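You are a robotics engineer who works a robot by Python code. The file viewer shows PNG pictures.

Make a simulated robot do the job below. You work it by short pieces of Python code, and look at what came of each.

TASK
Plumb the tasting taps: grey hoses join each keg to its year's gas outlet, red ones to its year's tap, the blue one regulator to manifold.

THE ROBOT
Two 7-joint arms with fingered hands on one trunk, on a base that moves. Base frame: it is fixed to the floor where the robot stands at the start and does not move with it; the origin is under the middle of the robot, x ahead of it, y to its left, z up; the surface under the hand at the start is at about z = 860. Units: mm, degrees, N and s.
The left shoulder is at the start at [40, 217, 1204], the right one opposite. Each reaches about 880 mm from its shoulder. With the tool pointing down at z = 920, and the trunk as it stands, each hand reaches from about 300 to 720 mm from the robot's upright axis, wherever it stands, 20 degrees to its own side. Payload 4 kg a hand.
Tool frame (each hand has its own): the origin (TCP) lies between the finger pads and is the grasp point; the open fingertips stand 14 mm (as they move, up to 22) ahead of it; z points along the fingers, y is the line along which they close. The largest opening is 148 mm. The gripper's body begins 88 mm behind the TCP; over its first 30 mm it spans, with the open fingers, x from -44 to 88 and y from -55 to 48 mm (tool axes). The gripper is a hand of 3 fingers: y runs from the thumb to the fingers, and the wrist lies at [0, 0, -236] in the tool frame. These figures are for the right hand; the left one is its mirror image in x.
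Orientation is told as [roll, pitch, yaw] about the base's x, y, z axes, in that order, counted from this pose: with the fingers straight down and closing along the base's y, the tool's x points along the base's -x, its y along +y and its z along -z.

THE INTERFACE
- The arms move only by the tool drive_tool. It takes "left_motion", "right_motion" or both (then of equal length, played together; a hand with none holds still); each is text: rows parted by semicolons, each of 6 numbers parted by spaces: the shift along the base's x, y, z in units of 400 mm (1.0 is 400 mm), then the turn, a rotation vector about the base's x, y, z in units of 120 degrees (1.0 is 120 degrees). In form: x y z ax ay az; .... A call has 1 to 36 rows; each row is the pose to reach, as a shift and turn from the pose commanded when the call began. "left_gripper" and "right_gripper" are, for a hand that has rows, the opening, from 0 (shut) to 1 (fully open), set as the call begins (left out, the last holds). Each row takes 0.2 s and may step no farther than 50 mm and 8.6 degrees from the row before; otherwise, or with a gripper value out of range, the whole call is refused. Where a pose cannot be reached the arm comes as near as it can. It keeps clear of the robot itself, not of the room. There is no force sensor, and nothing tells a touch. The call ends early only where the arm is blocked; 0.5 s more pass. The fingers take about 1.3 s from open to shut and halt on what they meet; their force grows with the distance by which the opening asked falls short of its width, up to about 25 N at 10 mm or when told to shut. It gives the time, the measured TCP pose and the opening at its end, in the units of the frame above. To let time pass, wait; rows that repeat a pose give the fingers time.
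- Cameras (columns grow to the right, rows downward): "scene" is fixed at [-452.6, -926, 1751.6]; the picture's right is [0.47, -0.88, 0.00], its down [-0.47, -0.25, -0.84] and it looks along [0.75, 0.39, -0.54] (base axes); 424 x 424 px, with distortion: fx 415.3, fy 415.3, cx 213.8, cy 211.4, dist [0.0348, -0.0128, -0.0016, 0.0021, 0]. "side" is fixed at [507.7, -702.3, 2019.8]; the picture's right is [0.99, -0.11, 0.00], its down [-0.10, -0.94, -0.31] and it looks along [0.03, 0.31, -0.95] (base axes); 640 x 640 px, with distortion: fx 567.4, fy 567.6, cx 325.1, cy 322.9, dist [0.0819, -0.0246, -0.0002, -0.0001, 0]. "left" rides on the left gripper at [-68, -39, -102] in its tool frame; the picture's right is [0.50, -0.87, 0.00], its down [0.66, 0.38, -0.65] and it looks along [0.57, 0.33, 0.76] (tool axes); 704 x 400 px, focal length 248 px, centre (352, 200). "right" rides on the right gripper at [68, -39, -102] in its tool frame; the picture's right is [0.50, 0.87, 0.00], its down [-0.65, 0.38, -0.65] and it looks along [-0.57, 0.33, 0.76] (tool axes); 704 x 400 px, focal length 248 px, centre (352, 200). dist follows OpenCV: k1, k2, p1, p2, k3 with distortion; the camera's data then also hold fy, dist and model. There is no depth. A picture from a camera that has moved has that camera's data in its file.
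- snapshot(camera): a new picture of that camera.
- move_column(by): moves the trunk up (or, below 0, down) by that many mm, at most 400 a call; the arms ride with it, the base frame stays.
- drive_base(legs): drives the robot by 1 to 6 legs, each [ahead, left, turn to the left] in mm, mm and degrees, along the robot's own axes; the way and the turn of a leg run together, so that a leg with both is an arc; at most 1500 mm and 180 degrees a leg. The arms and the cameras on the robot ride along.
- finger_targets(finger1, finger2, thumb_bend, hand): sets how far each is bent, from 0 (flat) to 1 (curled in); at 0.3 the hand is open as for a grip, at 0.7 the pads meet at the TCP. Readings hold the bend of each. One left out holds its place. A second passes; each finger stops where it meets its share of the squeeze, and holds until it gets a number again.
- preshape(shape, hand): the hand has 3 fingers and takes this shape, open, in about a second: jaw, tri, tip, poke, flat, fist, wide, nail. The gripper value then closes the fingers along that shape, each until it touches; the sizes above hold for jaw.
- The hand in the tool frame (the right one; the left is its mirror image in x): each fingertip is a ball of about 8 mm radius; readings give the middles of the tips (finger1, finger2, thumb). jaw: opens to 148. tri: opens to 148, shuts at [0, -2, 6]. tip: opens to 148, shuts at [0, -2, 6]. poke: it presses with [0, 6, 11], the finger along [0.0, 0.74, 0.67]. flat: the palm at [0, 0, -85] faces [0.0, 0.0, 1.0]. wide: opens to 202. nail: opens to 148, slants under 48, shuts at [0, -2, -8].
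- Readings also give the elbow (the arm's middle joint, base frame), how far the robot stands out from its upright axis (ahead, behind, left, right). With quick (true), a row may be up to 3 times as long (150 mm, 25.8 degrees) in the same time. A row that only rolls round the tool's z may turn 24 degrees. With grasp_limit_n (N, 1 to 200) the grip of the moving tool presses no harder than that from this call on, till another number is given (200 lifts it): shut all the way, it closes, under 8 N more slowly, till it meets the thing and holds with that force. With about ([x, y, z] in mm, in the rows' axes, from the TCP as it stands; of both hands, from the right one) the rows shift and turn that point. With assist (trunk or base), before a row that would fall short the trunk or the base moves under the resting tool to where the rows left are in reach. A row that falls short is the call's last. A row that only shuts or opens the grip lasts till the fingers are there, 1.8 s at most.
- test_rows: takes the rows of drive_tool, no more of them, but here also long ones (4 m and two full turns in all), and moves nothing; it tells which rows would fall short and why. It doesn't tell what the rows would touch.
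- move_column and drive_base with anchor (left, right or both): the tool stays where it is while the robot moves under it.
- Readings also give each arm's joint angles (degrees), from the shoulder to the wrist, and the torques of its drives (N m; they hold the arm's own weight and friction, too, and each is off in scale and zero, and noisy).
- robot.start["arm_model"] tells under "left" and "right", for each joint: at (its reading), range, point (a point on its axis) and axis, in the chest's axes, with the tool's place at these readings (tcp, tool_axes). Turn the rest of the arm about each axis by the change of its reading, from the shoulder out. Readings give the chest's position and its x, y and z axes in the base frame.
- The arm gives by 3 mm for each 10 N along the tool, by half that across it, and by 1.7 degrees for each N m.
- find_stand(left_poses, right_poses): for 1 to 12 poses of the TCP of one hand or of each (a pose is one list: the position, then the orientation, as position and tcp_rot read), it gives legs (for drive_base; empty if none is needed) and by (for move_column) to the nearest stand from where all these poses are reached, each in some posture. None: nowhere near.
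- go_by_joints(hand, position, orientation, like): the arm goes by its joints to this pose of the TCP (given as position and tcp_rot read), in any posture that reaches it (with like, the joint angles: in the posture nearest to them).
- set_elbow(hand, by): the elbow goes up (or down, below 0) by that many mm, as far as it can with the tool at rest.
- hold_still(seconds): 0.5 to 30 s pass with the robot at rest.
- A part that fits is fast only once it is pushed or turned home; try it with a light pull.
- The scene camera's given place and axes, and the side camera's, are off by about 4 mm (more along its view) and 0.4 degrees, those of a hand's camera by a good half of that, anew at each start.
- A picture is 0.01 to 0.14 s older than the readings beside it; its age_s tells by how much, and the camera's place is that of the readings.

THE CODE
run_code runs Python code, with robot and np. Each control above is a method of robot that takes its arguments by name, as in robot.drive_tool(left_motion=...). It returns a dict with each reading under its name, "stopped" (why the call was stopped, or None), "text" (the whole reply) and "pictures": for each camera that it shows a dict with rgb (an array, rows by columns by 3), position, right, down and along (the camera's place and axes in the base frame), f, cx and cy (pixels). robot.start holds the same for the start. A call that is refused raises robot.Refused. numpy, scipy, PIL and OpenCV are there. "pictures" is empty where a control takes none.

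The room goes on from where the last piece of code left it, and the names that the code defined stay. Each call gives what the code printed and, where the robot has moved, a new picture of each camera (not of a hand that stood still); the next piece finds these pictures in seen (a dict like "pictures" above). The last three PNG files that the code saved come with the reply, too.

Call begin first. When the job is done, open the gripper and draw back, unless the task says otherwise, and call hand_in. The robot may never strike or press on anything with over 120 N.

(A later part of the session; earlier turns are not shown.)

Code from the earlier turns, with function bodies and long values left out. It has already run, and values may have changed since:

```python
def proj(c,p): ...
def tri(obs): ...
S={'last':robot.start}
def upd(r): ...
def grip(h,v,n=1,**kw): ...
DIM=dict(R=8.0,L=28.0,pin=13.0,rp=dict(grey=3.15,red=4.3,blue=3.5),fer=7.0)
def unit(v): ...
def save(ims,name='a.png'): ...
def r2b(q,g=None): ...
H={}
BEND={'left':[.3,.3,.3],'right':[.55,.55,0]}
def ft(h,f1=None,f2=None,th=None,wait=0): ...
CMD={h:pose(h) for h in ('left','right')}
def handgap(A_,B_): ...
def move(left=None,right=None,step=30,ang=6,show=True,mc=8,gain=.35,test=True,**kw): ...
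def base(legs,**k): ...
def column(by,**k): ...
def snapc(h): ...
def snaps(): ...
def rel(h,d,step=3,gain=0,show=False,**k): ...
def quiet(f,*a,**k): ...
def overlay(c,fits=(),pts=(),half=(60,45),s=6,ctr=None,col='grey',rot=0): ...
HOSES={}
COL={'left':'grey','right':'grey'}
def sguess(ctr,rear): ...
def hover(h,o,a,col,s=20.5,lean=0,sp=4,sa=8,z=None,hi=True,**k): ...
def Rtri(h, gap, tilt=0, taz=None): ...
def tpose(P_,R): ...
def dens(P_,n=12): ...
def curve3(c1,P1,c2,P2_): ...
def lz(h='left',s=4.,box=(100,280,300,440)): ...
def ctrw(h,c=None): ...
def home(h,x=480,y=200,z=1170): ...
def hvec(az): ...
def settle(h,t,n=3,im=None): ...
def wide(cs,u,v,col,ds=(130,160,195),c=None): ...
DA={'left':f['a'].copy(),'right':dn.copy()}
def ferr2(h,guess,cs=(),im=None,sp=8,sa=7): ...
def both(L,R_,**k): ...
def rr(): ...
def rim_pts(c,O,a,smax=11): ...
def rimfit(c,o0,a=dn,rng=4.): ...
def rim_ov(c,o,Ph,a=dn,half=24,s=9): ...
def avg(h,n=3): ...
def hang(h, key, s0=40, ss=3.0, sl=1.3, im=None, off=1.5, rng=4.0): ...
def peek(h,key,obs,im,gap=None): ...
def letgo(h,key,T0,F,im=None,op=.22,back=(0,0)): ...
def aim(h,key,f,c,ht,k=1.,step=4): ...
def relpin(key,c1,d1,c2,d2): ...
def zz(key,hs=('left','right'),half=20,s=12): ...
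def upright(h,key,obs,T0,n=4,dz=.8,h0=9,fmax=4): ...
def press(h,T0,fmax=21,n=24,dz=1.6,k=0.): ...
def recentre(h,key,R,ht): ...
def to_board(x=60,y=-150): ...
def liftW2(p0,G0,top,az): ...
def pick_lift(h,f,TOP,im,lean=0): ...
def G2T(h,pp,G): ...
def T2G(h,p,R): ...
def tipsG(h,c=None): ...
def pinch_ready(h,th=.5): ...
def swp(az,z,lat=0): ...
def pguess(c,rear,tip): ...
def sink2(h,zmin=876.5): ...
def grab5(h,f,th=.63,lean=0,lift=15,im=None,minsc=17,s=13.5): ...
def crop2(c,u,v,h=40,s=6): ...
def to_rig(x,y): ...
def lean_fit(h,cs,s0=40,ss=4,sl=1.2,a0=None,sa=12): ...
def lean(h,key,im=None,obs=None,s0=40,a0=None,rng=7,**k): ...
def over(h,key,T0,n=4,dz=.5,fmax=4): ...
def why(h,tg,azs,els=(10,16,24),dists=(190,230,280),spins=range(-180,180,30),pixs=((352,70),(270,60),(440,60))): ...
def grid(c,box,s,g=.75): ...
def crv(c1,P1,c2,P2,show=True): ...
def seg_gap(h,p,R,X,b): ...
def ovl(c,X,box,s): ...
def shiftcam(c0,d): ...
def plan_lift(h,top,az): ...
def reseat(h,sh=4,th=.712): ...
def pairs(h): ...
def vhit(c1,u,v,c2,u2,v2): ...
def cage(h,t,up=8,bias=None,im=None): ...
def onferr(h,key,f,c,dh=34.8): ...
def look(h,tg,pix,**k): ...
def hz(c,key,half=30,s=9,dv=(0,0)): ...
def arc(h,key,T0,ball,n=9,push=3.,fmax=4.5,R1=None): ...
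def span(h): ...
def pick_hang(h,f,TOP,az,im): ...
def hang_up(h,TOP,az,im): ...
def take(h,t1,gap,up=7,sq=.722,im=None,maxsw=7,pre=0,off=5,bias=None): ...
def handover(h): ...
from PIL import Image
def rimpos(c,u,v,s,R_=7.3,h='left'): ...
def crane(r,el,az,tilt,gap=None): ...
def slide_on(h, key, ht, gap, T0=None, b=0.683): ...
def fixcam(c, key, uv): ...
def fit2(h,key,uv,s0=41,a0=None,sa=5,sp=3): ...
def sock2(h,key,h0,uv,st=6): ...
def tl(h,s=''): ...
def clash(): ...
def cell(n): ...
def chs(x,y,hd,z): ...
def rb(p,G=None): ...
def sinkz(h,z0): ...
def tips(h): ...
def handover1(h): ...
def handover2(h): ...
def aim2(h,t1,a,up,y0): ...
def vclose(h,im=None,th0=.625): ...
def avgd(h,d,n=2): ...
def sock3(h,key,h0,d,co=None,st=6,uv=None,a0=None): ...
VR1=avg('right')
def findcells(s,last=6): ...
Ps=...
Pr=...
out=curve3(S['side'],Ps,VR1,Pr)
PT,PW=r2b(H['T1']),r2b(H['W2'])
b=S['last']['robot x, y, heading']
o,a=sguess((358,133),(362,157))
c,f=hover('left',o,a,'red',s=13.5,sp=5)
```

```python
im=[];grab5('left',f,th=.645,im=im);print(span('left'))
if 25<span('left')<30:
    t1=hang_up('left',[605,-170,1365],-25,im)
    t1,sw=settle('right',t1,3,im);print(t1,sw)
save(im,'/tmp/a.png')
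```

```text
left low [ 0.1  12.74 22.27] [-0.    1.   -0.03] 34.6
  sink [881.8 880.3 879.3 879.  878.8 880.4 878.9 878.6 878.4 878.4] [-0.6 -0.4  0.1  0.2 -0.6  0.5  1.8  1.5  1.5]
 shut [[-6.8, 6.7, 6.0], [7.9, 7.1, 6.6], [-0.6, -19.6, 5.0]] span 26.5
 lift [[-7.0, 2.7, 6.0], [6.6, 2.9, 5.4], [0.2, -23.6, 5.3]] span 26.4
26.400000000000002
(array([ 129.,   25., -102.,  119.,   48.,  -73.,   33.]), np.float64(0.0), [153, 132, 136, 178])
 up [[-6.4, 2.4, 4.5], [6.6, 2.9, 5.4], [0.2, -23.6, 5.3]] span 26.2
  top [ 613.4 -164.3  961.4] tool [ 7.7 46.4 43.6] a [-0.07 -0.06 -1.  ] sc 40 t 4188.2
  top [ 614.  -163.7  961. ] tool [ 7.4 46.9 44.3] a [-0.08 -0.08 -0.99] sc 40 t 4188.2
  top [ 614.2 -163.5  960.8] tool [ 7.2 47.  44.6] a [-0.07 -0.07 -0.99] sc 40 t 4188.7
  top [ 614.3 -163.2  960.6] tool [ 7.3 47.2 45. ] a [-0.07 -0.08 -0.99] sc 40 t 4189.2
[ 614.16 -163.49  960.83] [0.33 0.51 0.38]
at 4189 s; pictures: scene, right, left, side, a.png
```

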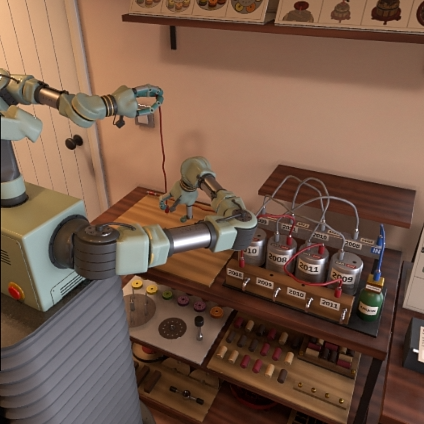

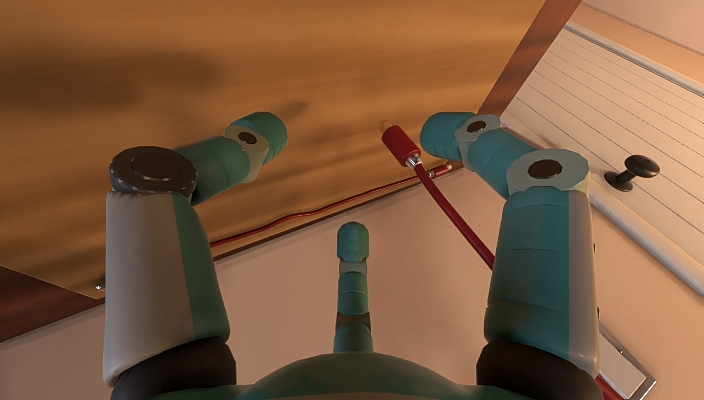

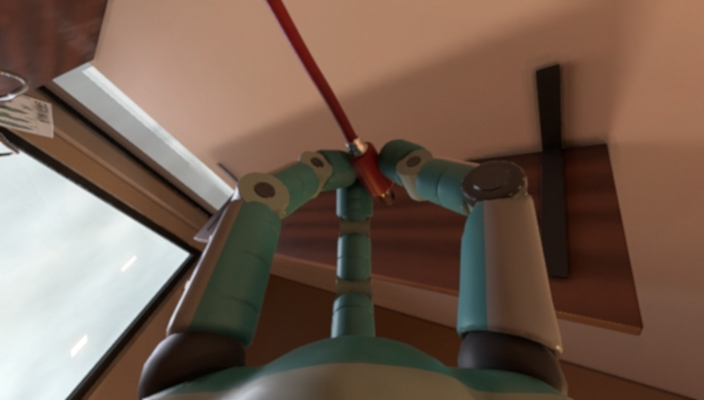

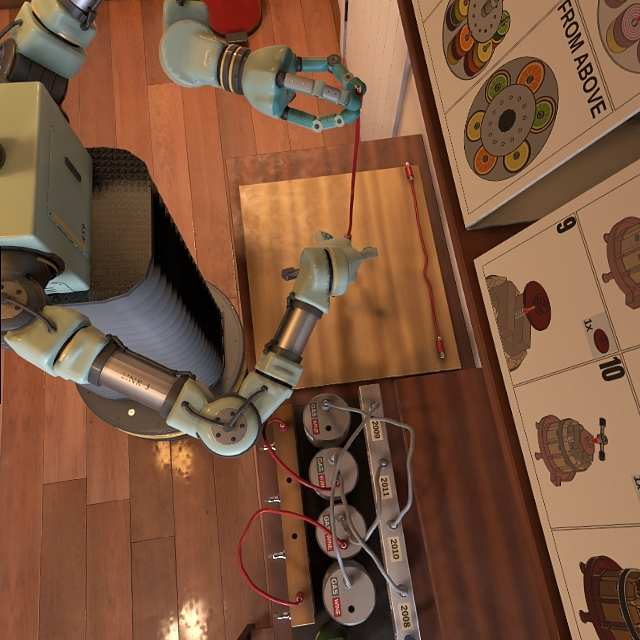

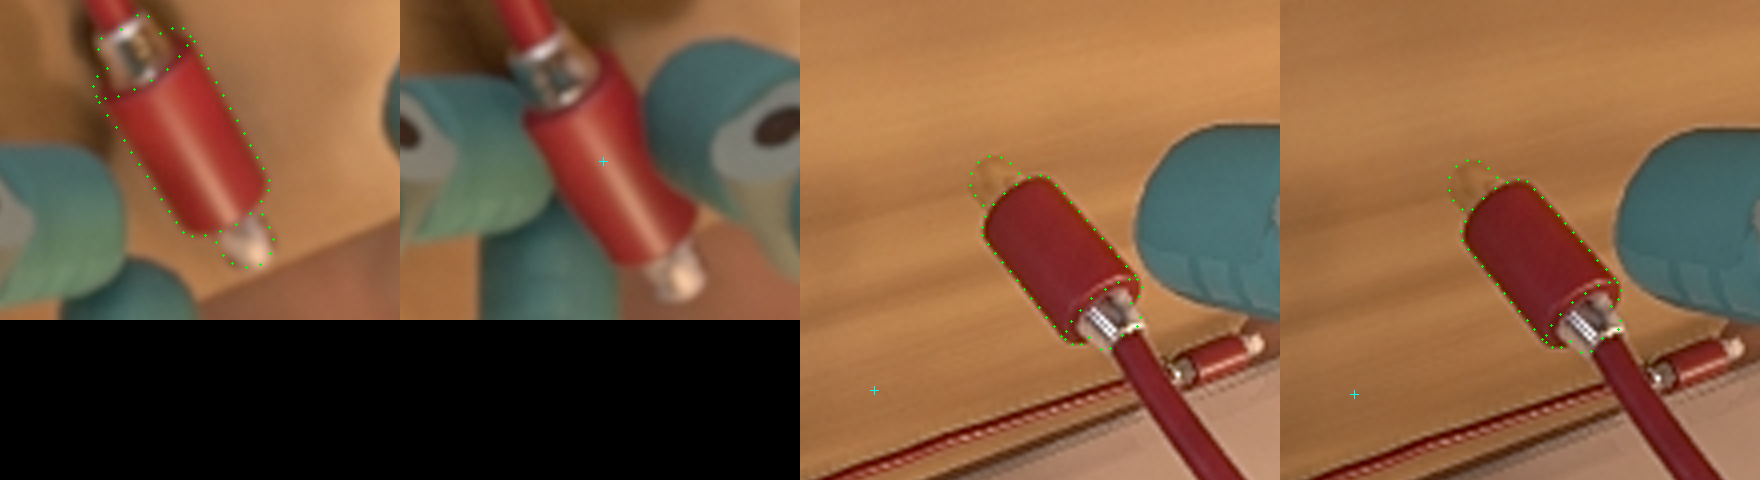

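```python
h='right';DIM['R']=7.6
c1=snapc(h);RR=CMD[h][1]
move(right=tpose(t1-hvec(65)*30+[0,0,8]+hvec(155)*12,RR),step=8,show=False)
c2=snapc(h)
im=[];t1,f,c=ferr2(h,t1,cs=[c1],sp=4,sa=3,im=im)
move(right=tpose(aim2(h,t1,DA[h],7,-2.5),RR),step=5,show=False)
t1,f,c=ferr2(h,t1,cs=[c1,c2],sp=2,sa=3,im=im)
ft(h,.6,.6,.6);im.append(lz(h,s=3,box=(100,260,290,420)));save(im,'/tmp/a.png')
print(aim2(h,t1,DA[h],7,-2.5)-ctrw(h),DA[h])
```

```text
  top [ 610.7 -167.1  963.7] tool [-10.   18.6  23.2] a [-0.05 -0.04 -1.  ] sc 40 t 4190.5
  top [ 608.1 -169.4  965.4] tool [ 2.2 -6.8  7.3] a [-0.02 -0.   -1.  ] sc 39 t 4192.1
[[24, 13, 6], [-23, 14, 6], [0, -26, 5]]
[-3.68 -1.6   3.79] [-0.02 -0.   -1.  ]
at 4193 s; pictures: scene, right, left, side, a.png
```

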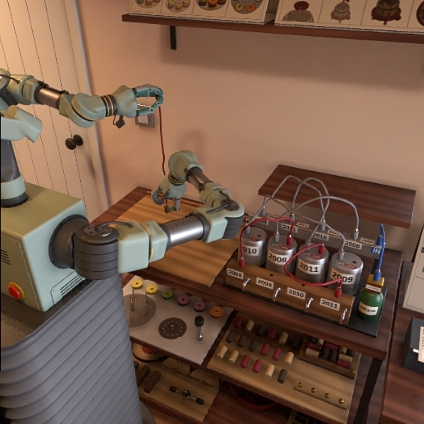

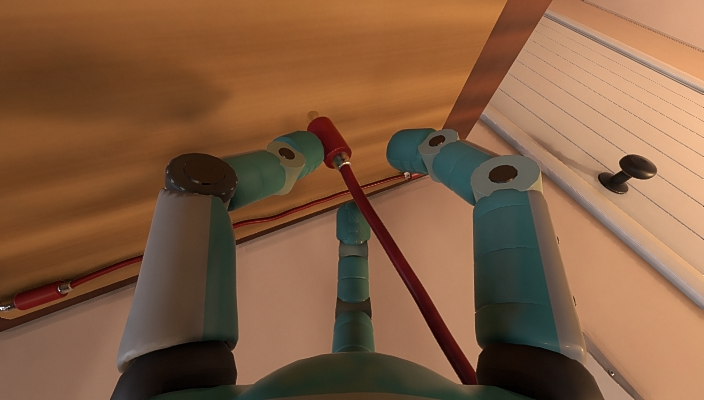

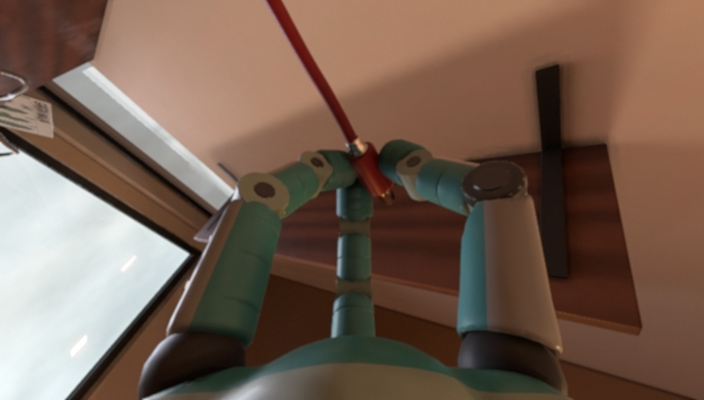

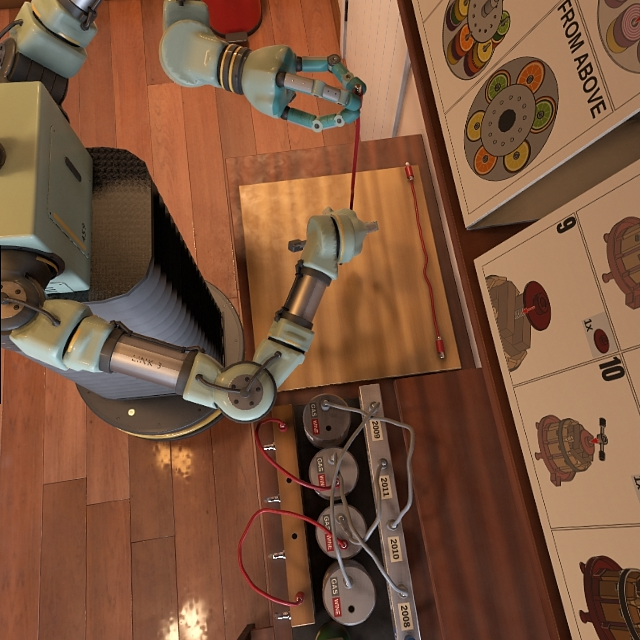

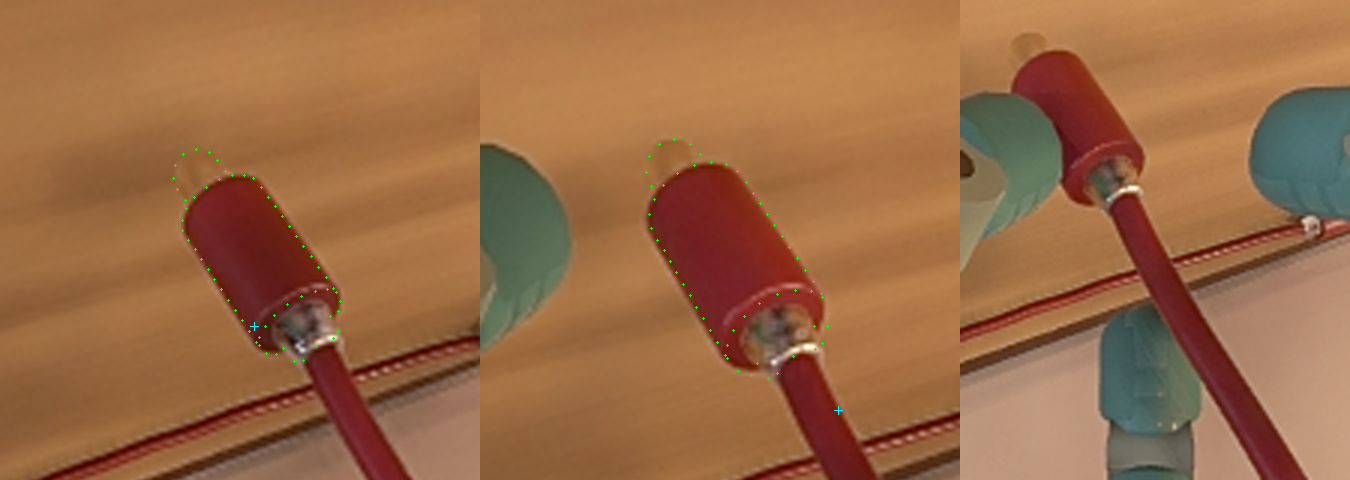

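```python
d=aim2(h,t1,DA[h],6.5,-2.5)-ctrw(h);quiet(rel,h,d,step=2)
im=[];ok=vclose(h,im);save(im,'/tmp/a.png');print(ok)
```

```text
[[13, 8, 6], [-13, 8, 6], [0, -22, 6]]
[14.9, 26.1, 26.3] [[7.3, 2.6, 5.1], [-7.6, 2.9, 5.4], [-0.3, -22.3, 6.5]]
[[7, 3, 5], [-8, 3, 5], [0, -22, 6]]
   [14.0, 19.7, 20.3] [[6.8, 3.9, 4.4], [-7.2, 4.3, 4.8], [0.2, -14.0, 9.4]]
[[7, 4, 4], [-7, 4, 5], [0, -14, 9]]
True
at 4200 s; pictures: scene, right, side, a.png
```

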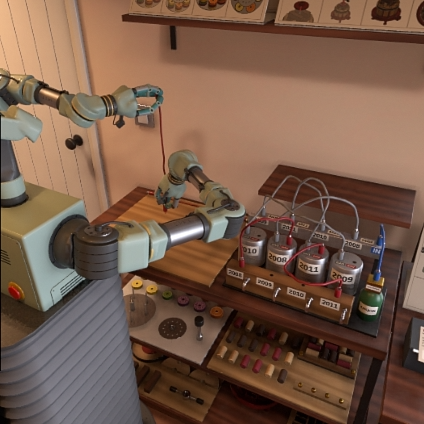

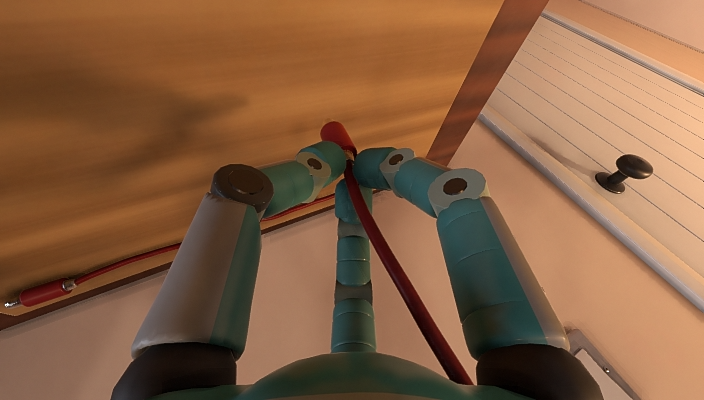

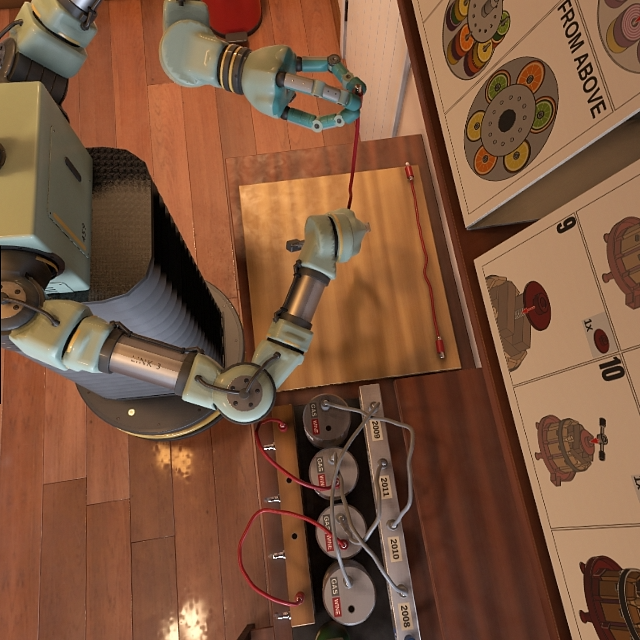

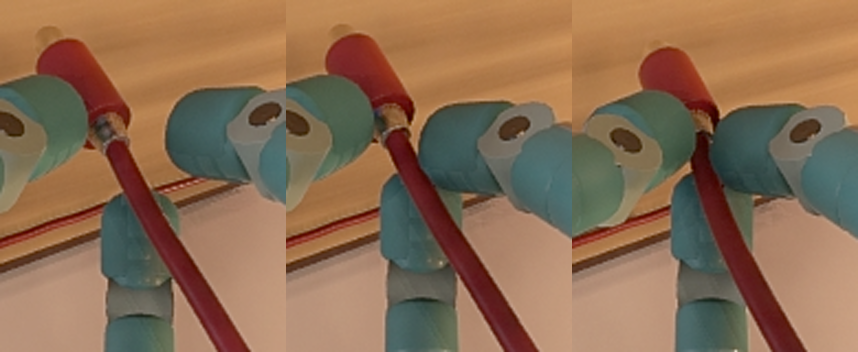

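```python
im=[]
for th in (.705,.715):
    ft(h,None,None,th);print(th,pairs(h),tips(h));im.append(lz(h,s=3,box=(100,260,290,420)))
    if pairs(h)[1]+pairs(h)[2]<37.5: break
save(im,'/tmp/a.png');print(S['last'].get('right_finger bends'),[k for k in S['last'] if 'right' in k])
```

```text
0.705 [13.5, 20.4, 20.2] [[6.7, 5.2, 5.0], [-6.8, 5.2, 5.0], [-0.3, -13.8, 7.5]]
[[7, 5, 5], [-7, 5, 5], [0, -14, 8]]
0.715 [13.5, 20.4, 20.2] [[6.7, 5.2, 5.0], [-6.8, 5.2, 5.0], [-0.3, -13.8, 7.5]]
[[7, 5, 5], [-7, 5, 5], [0, -14, 8]]
None ['right_position', 'right_tcp_rot', 'right_finger_gap', 'right_shape', 'right_bend', 'right_fingertips', 'right_joint angles', 'right_joint torques', 'right_elbow']
at 4202 s; pictures: scene, side, a.png
```

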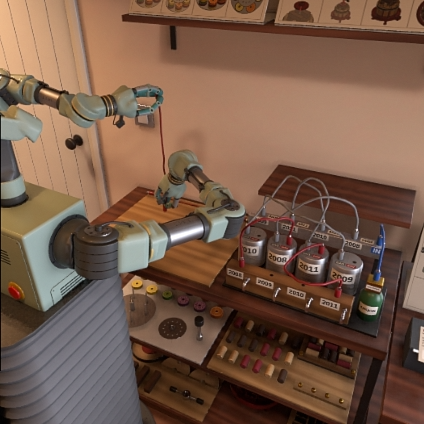

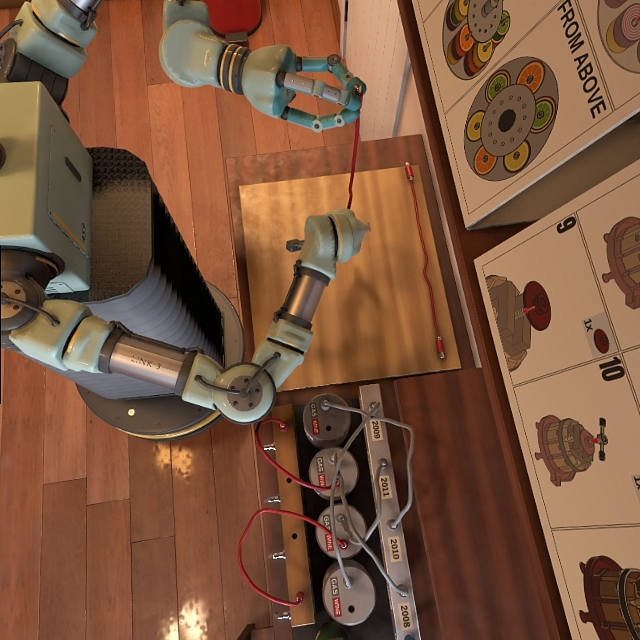

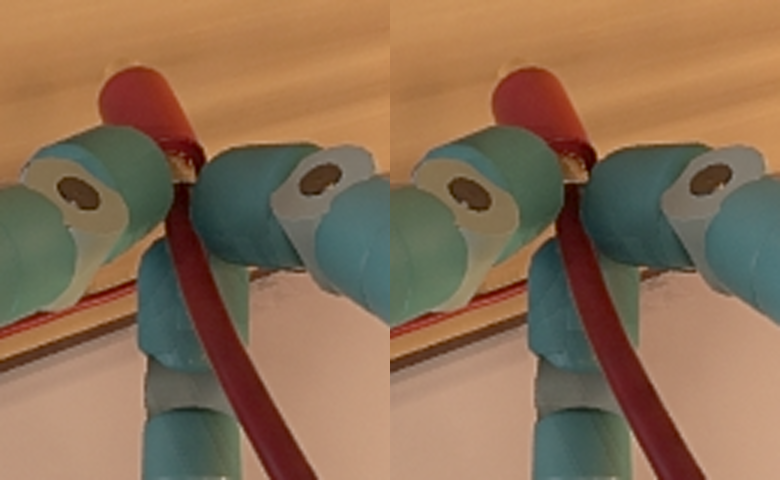

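```python
ft(h,None,None,.635);print(pairs(h),tips(h));quiet(rel,h,[0,0,2.5],step=1.5)
im=[lz(h,s=2.6,box=(100,260,290,420))]
for th in (.665,.683,.695,.705):
    ft(h,None,None,th);print(th,pairs(h),tips(h))
im.append(lz(h,s=2.6,box=(100,260,290,420)));save(im,'/tmp/a.png')
```

```text
[14.9, 24.8, 24.7] [[7.6, 3.1, 5.3], [-7.3, 3.3, 4.7], [-0.3, -20.4, 5.5]]
[[8, 3, 5], [-7, 3, 5], [0, -20, 6]]
0.665 [14.9, 20.8, 20.6] [[7.6, 3.1, 5.3], [-7.3, 3.3, 4.7], [-0.4, -16.1, 5.7]]
0.683 [14.7, 19.4, 19.7] [[7.7, 3.6, 4.4], [-7.0, 3.8, 5.4], [0.6, -14.3, 6.6]]
0.695 [14.7, 19.4, 19.7] [[7.7, 3.6, 4.4], [-7.0, 3.8, 5.4], [0.6, -14.3, 6.6]]
0.705 [13.5, 19.1, 18.3] [[7.2, 4.5, 4.8], [-6.3, 4.7, 4.7], [-1.0, -12.6, 7.4]]
[[7, 4, 5], [-6, 5, 5], [-1, -13, 7]]
at 4207 s; pictures: scene, left, side, a.png
```

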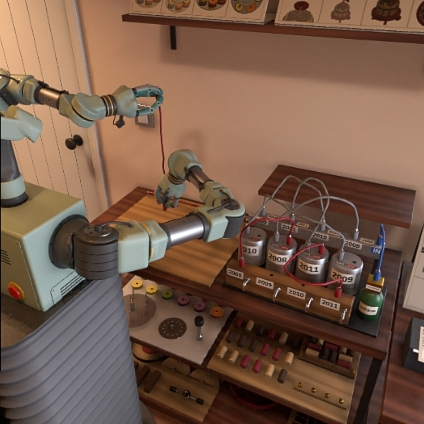

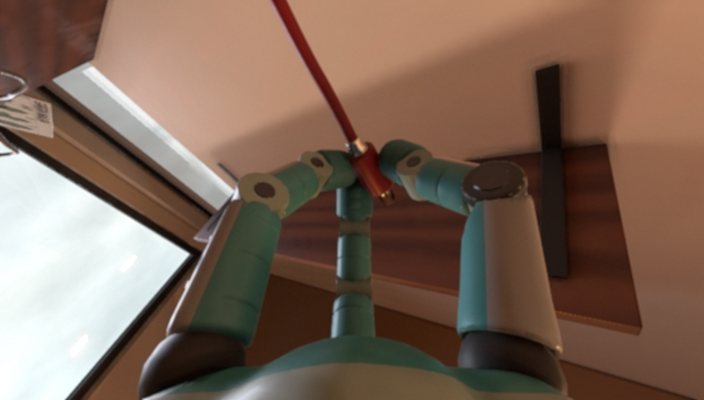

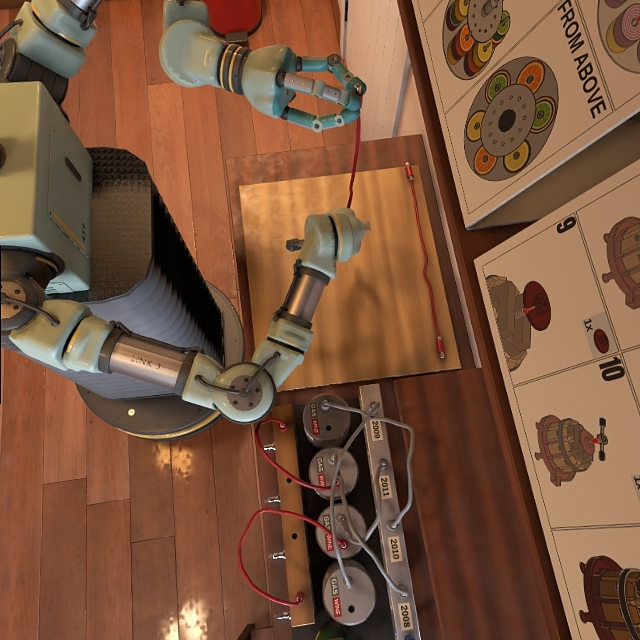

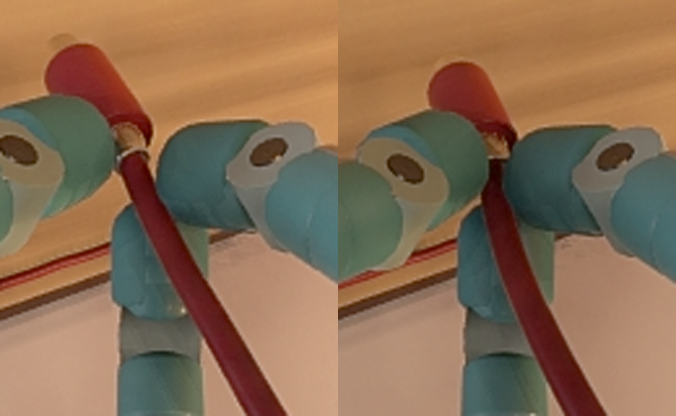

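```python
handover1('right')
save([lz('right',s=3,box=(100,260,290,420)),lz('left',s=3,box=(100,260,290,420))],'/tmp/a.png')
```

```text
(array([ 60.15,  36.27, -71.01, 130.62,  10.57, -75.5 , 133.97]), np.float64(0.01701882574812148))
[14.8, 17.6, 17.5] 26.25
[14.5, 17.6, 17.5] 26.25
[[7, 4, 5], [-7, 5, 5], [0, -11, 6]]
[[-6, 2, 4], [7, 3, 5], [0, -24, 5]]
at 4218 s; pictures: scene, right, left, side, a.png
```

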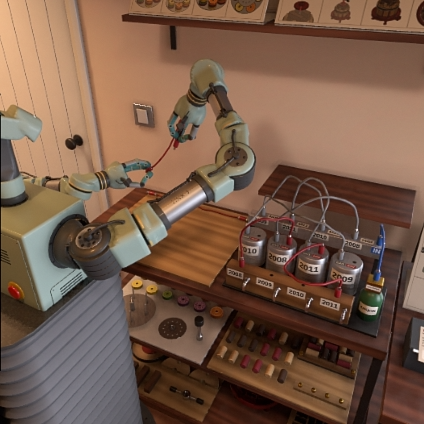

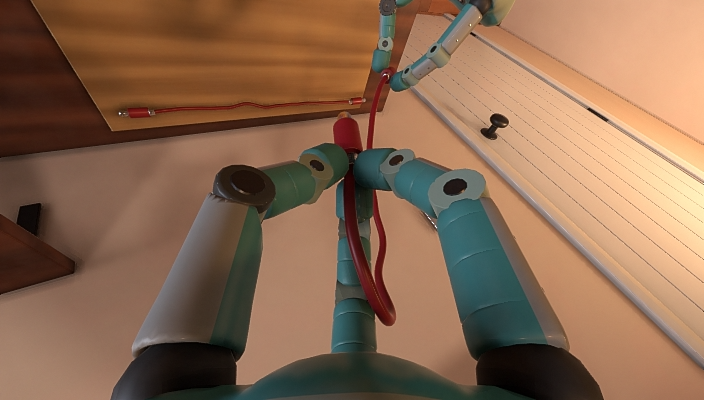

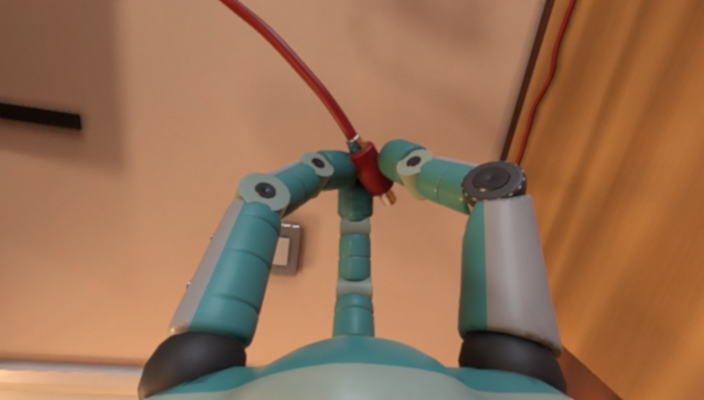

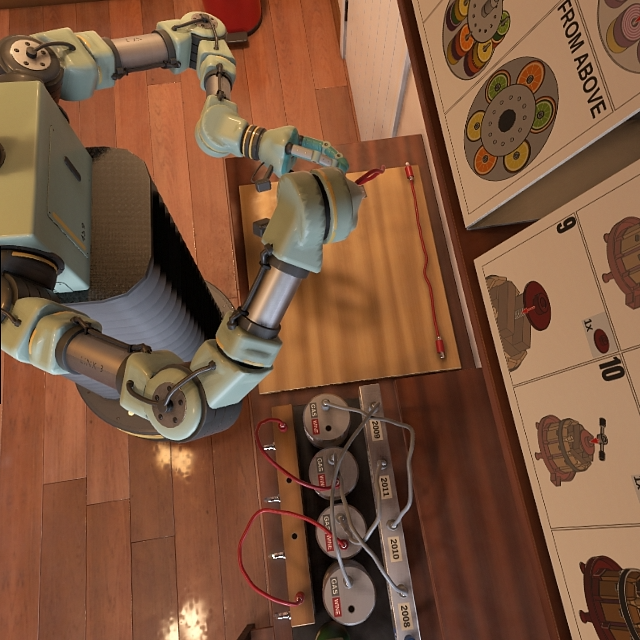

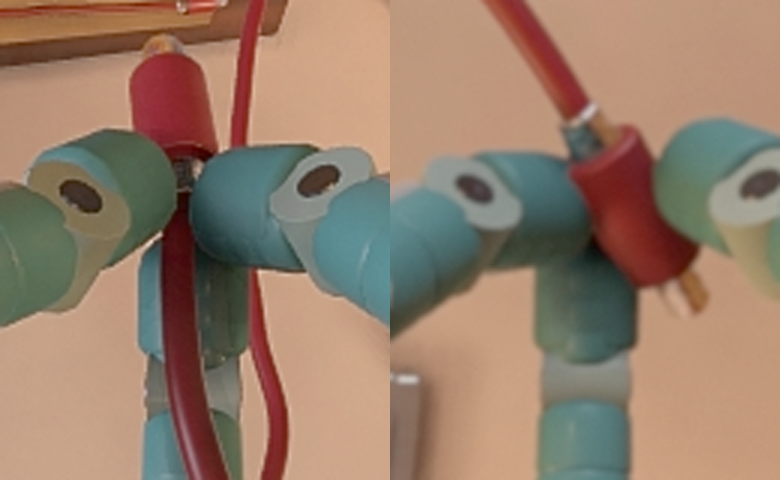

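```python
im=handover2('right');COL['left']='red'
for i in range(2):
    upd(robot.hold_still(seconds=1.5));c=snapc('left');im.append(grid(c,(20,260,200,440),2))
save(im,'/tmp/a.png');print(ctrw('left'),ctrw('right'))
```

```text
[14.5, 17.6, 17.5]
plan [ 87.  50. -72. 105. 130. -90.   7.] 0.0
left [ 535.2    8.  1065.3] [  32.1    0.  -165.1] gap 73.3 q [ 87  50 -71 106 130 -91   8] elb [ 323  331 1185]
[14.5, 17.6, 17.5]
[ 536.42    4.82 1059.82] [ 565.29 -264.04 1262.23]
at 4234 s; pictures: scene, left, side, a.png
```

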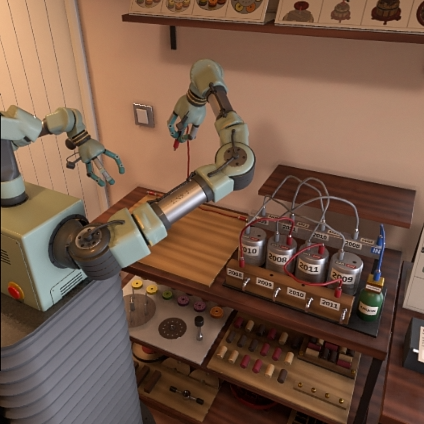

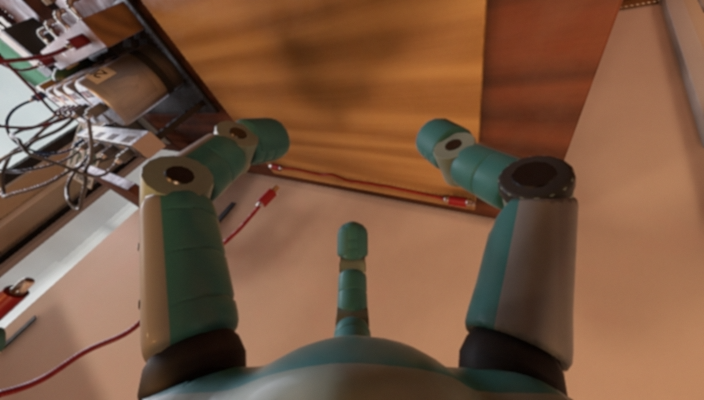

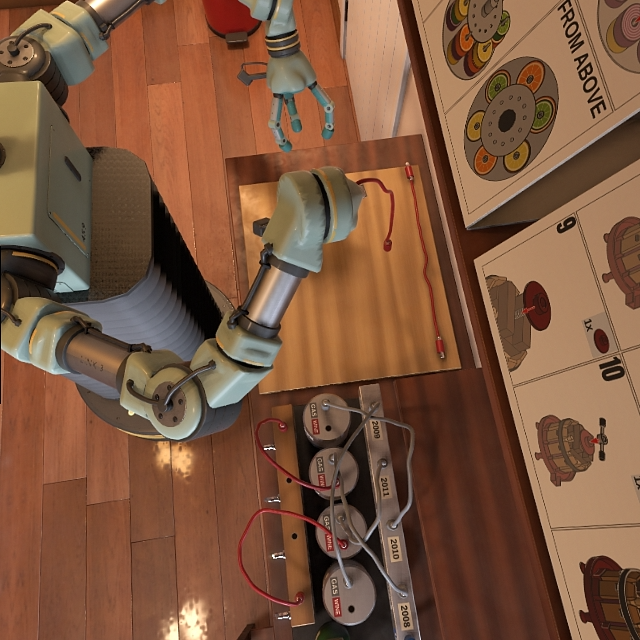

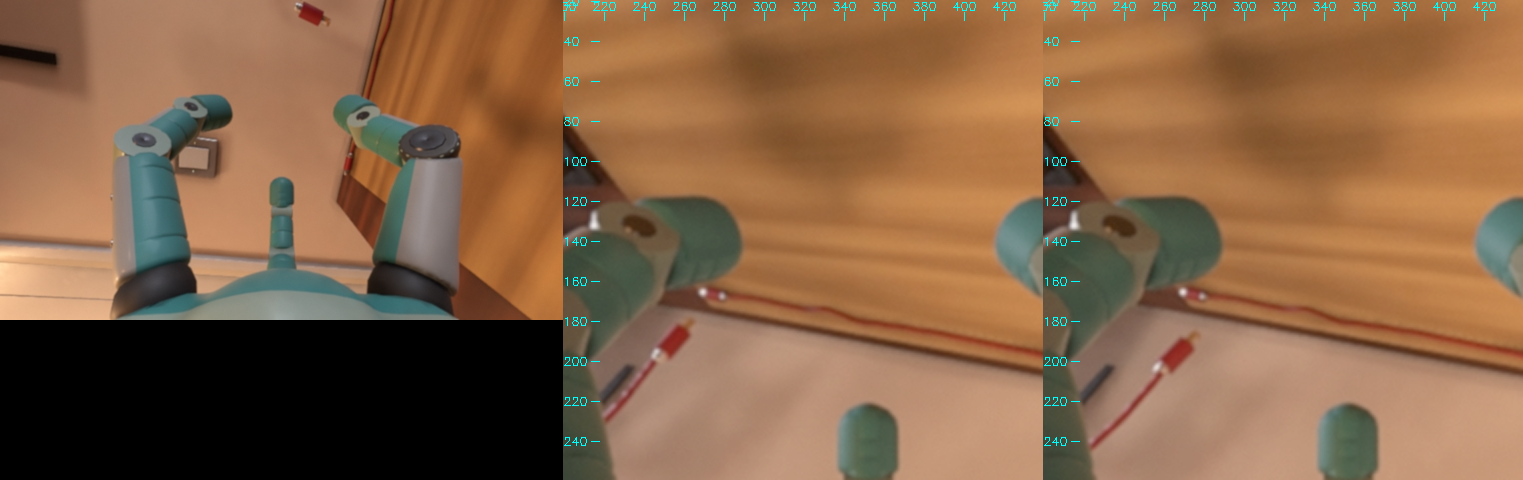

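```python
upd(robot.hold_still(seconds=10));im=[]
for i in range(3):
    upd(robot.hold_still(seconds=.5));c=snapc('left');s_=snaps();im.append(grid(c,(160,240,220,300),4));im.append(grid(s_,(200,280,350,430),4))
save(im,'/tmp/a.png');print(tri([(c,260,200),(s_,388,244)]))
```

```text
(array([ 676.08, -226.74, 1025.31]), array([3.18, 3.18]))
at 4249 s; pictures: scene, side, a.png
```

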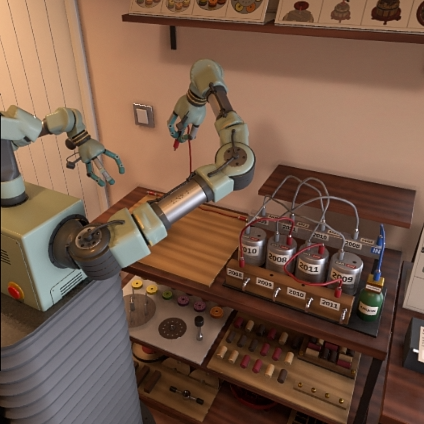

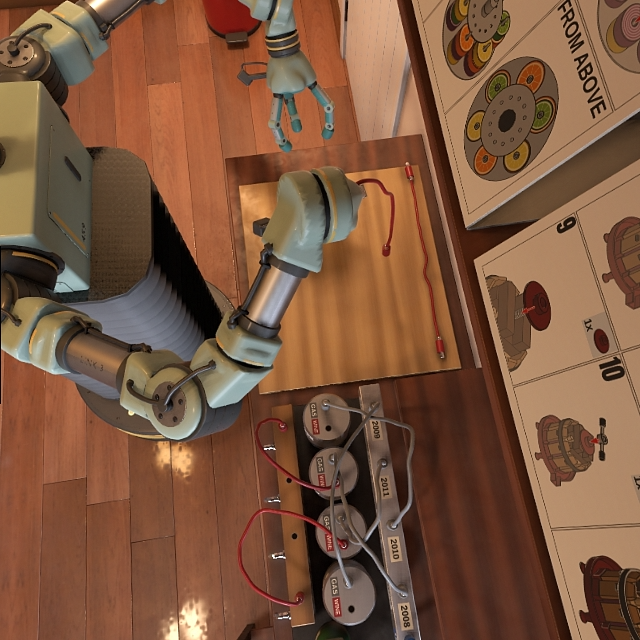

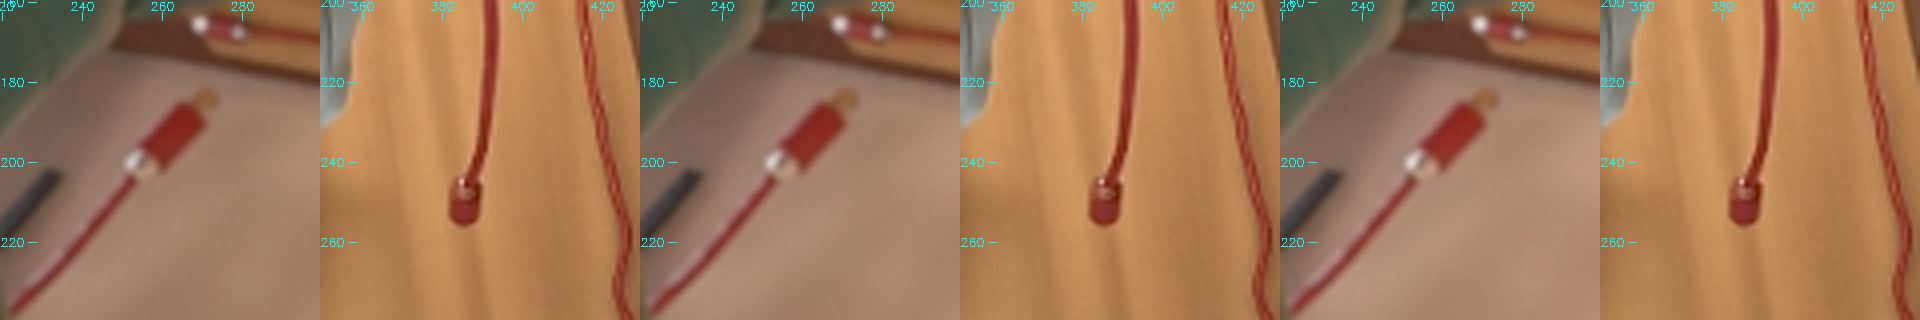

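```python
move(right=tpose([535,-255,1262],Rtri('right',88,32)),step=4,ang=1.2,show=False);print(pairs('right'))
upd(robot.hold_still(seconds=8));c1=snapc('left');s_=snaps()
save([grid(c1,(130,250,200,320),4),grid(s_,(160,280,310,430),4)],'/tmp/a.png')
```

```text
[14.5, 17.6, 17.5]
at 4260 s; pictures: scene, right, side, a.png
```

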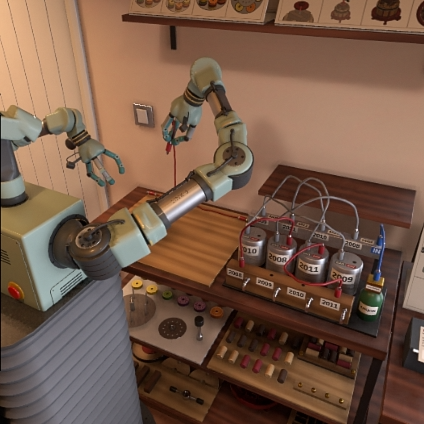

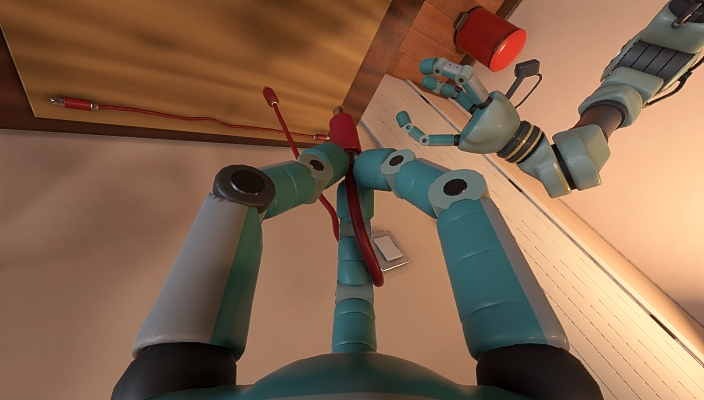

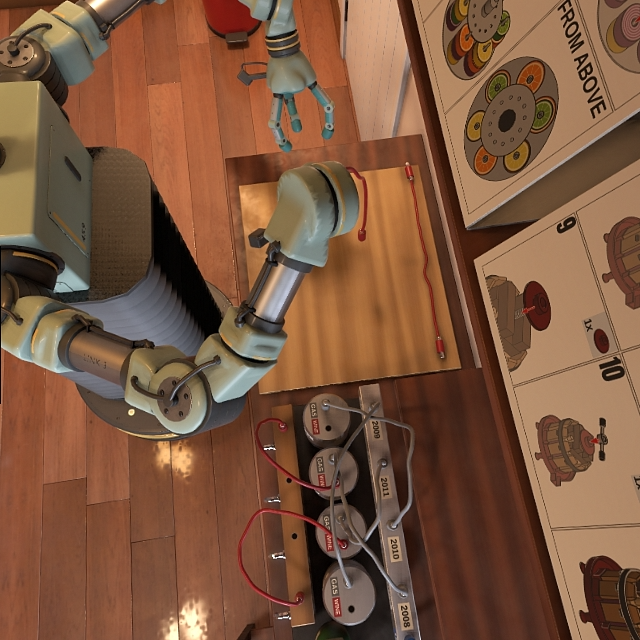

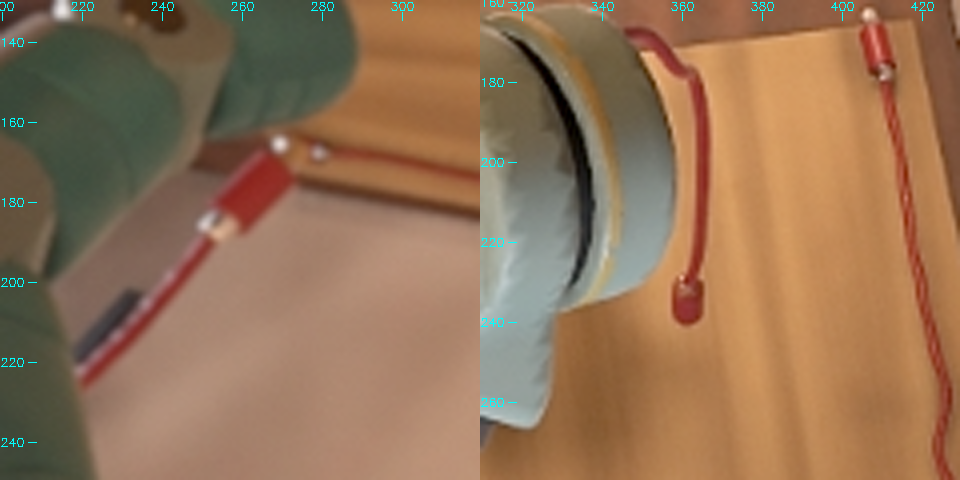

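```python
cr=snapc('right')
t1,e=tri([(c1,251.5,188),(s_,361.5,229.5)]);print(t1,e,proj(cr,t1))
h='left';DA[h]=unit([0,0.,-1]);gl=-85;RL=Rtri(h,gl,28)
print(handgap(tpose(t1+[0,0,8],RL),CMD['right']))
move(left=tpose(t1-hvec(gl)*70+[0,0,8],RL),step=12,show=False)
c1=snapc(h);im=[];t1,f,c=ferr2(h,t1,cs=[],sp=4,sa=6,im=im)
move(left=tpose(t1-hvec(gl)*40+hvec(gl-90)*15+[0,0,8],RL),step=8,show=False)
c2=snapc(h);t1,f,c=ferr2(h,t1,cs=[c1],sp=4,sa=4,im=im);save(im,'/tmp/a.png')
```

```text
[ 628.65 -194.27 1034.3 ] [2.09 2.09] [277.29 106.  ]
113.45521596814706
  top [ 630.8 -200.8 1030.3] tool [ 0.6 63.  51.2] a [ 0.09  0.05 -0.99] sc 31 t 4263.7
  top [ 628.6 -196.9 1032.9] tool [12.1 30.  27.2] a [ 0.11  0.03 -0.99] sc 30 t 4265.0
at 4265 s; pictures: scene, left, side, a.png
```

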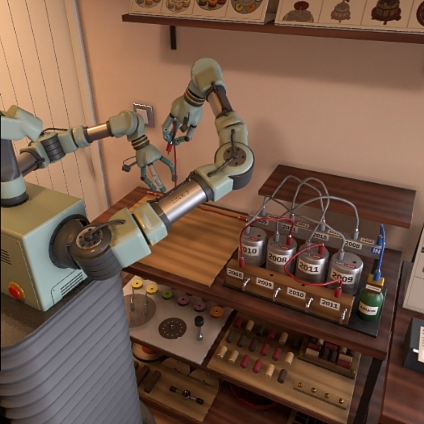

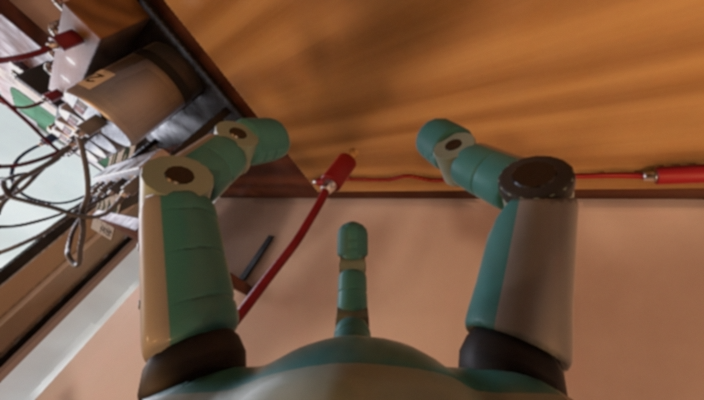

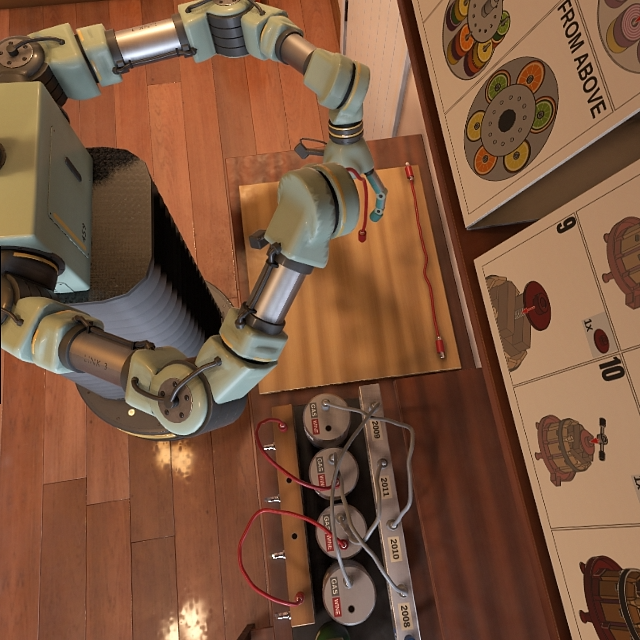

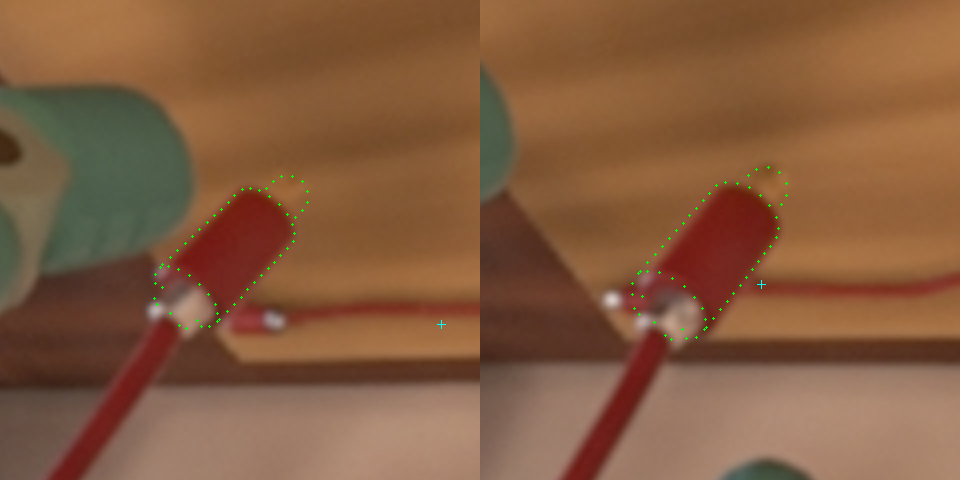

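```python
move(left=tpose(aim2(h,t1,DA[h],8,-1),RL),step=5,show=False)
im=[];t1,f,c=ferr2(h,t1,cs=[c1,c2],sp=2,sa=3,im=im)
d=aim2(h,t1,DA[h],8.5,-2.5)-ctrw(h);print(d);quiet(rel,h,d,step=2)
ft(h,.6,.6,.6);im.append(lz(h,s=3,box=(100,260,290,420)));save(im,'/tmp/a.png')
```

```text
top [ 628.9 -196.9 1033. ] tool [ 1.7 -5.2 12.5] a [ 0.1   0.01 -1.  ] sc 30 t 4267.0
[ 0.61 -0.66  0.69]
[[-23, 13, 5], [23, 13, 6], [0, -26, 6]]
at 4269 s; pictures: scene, left, side, a.png
```

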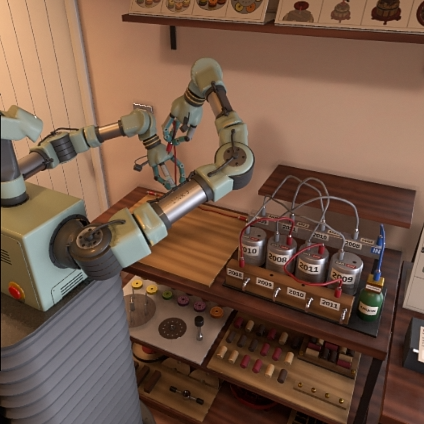

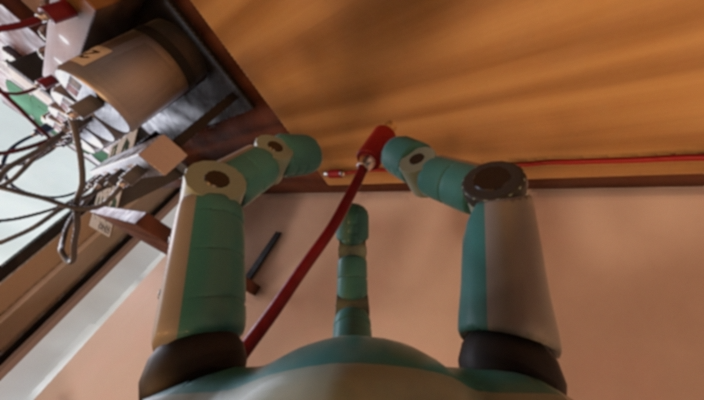

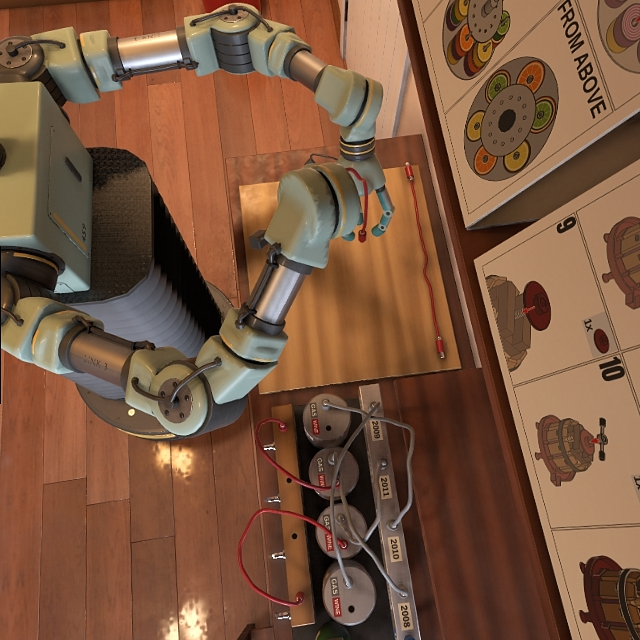

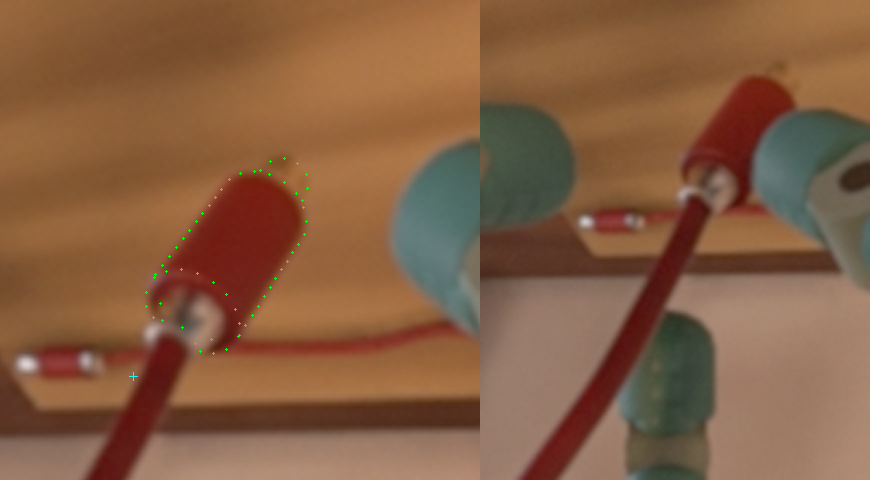

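```python
im=[];ok=vclose(h,im);save(im,'/tmp/a.png');print(ok,pairs('right'))
```

```text
[[-15, 7, 6], [14, 7, 6], [0, -22, 6]]
[16.1, 26.3, 26.3] [[-8.3, 2.7, 6.1], [7.8, 2.8, 5.8], [-0.1, -22.3, 5.7]]
[[-8, 3, 6], [8, 3, 6], [0, -22, 6]]
   [15.9, 17.9, 18.9] [[-8.3, 2.7, 6.1], [7.5, 4.2, 6.5], [-0.1, -13.1, 7.7]]
[[-8, 3, 6], [8, 4, 6], [0, -13, 8]]
True [14.5, 17.6, 17.5]
at 4274 s; pictures: scene, left, side, a.png
```

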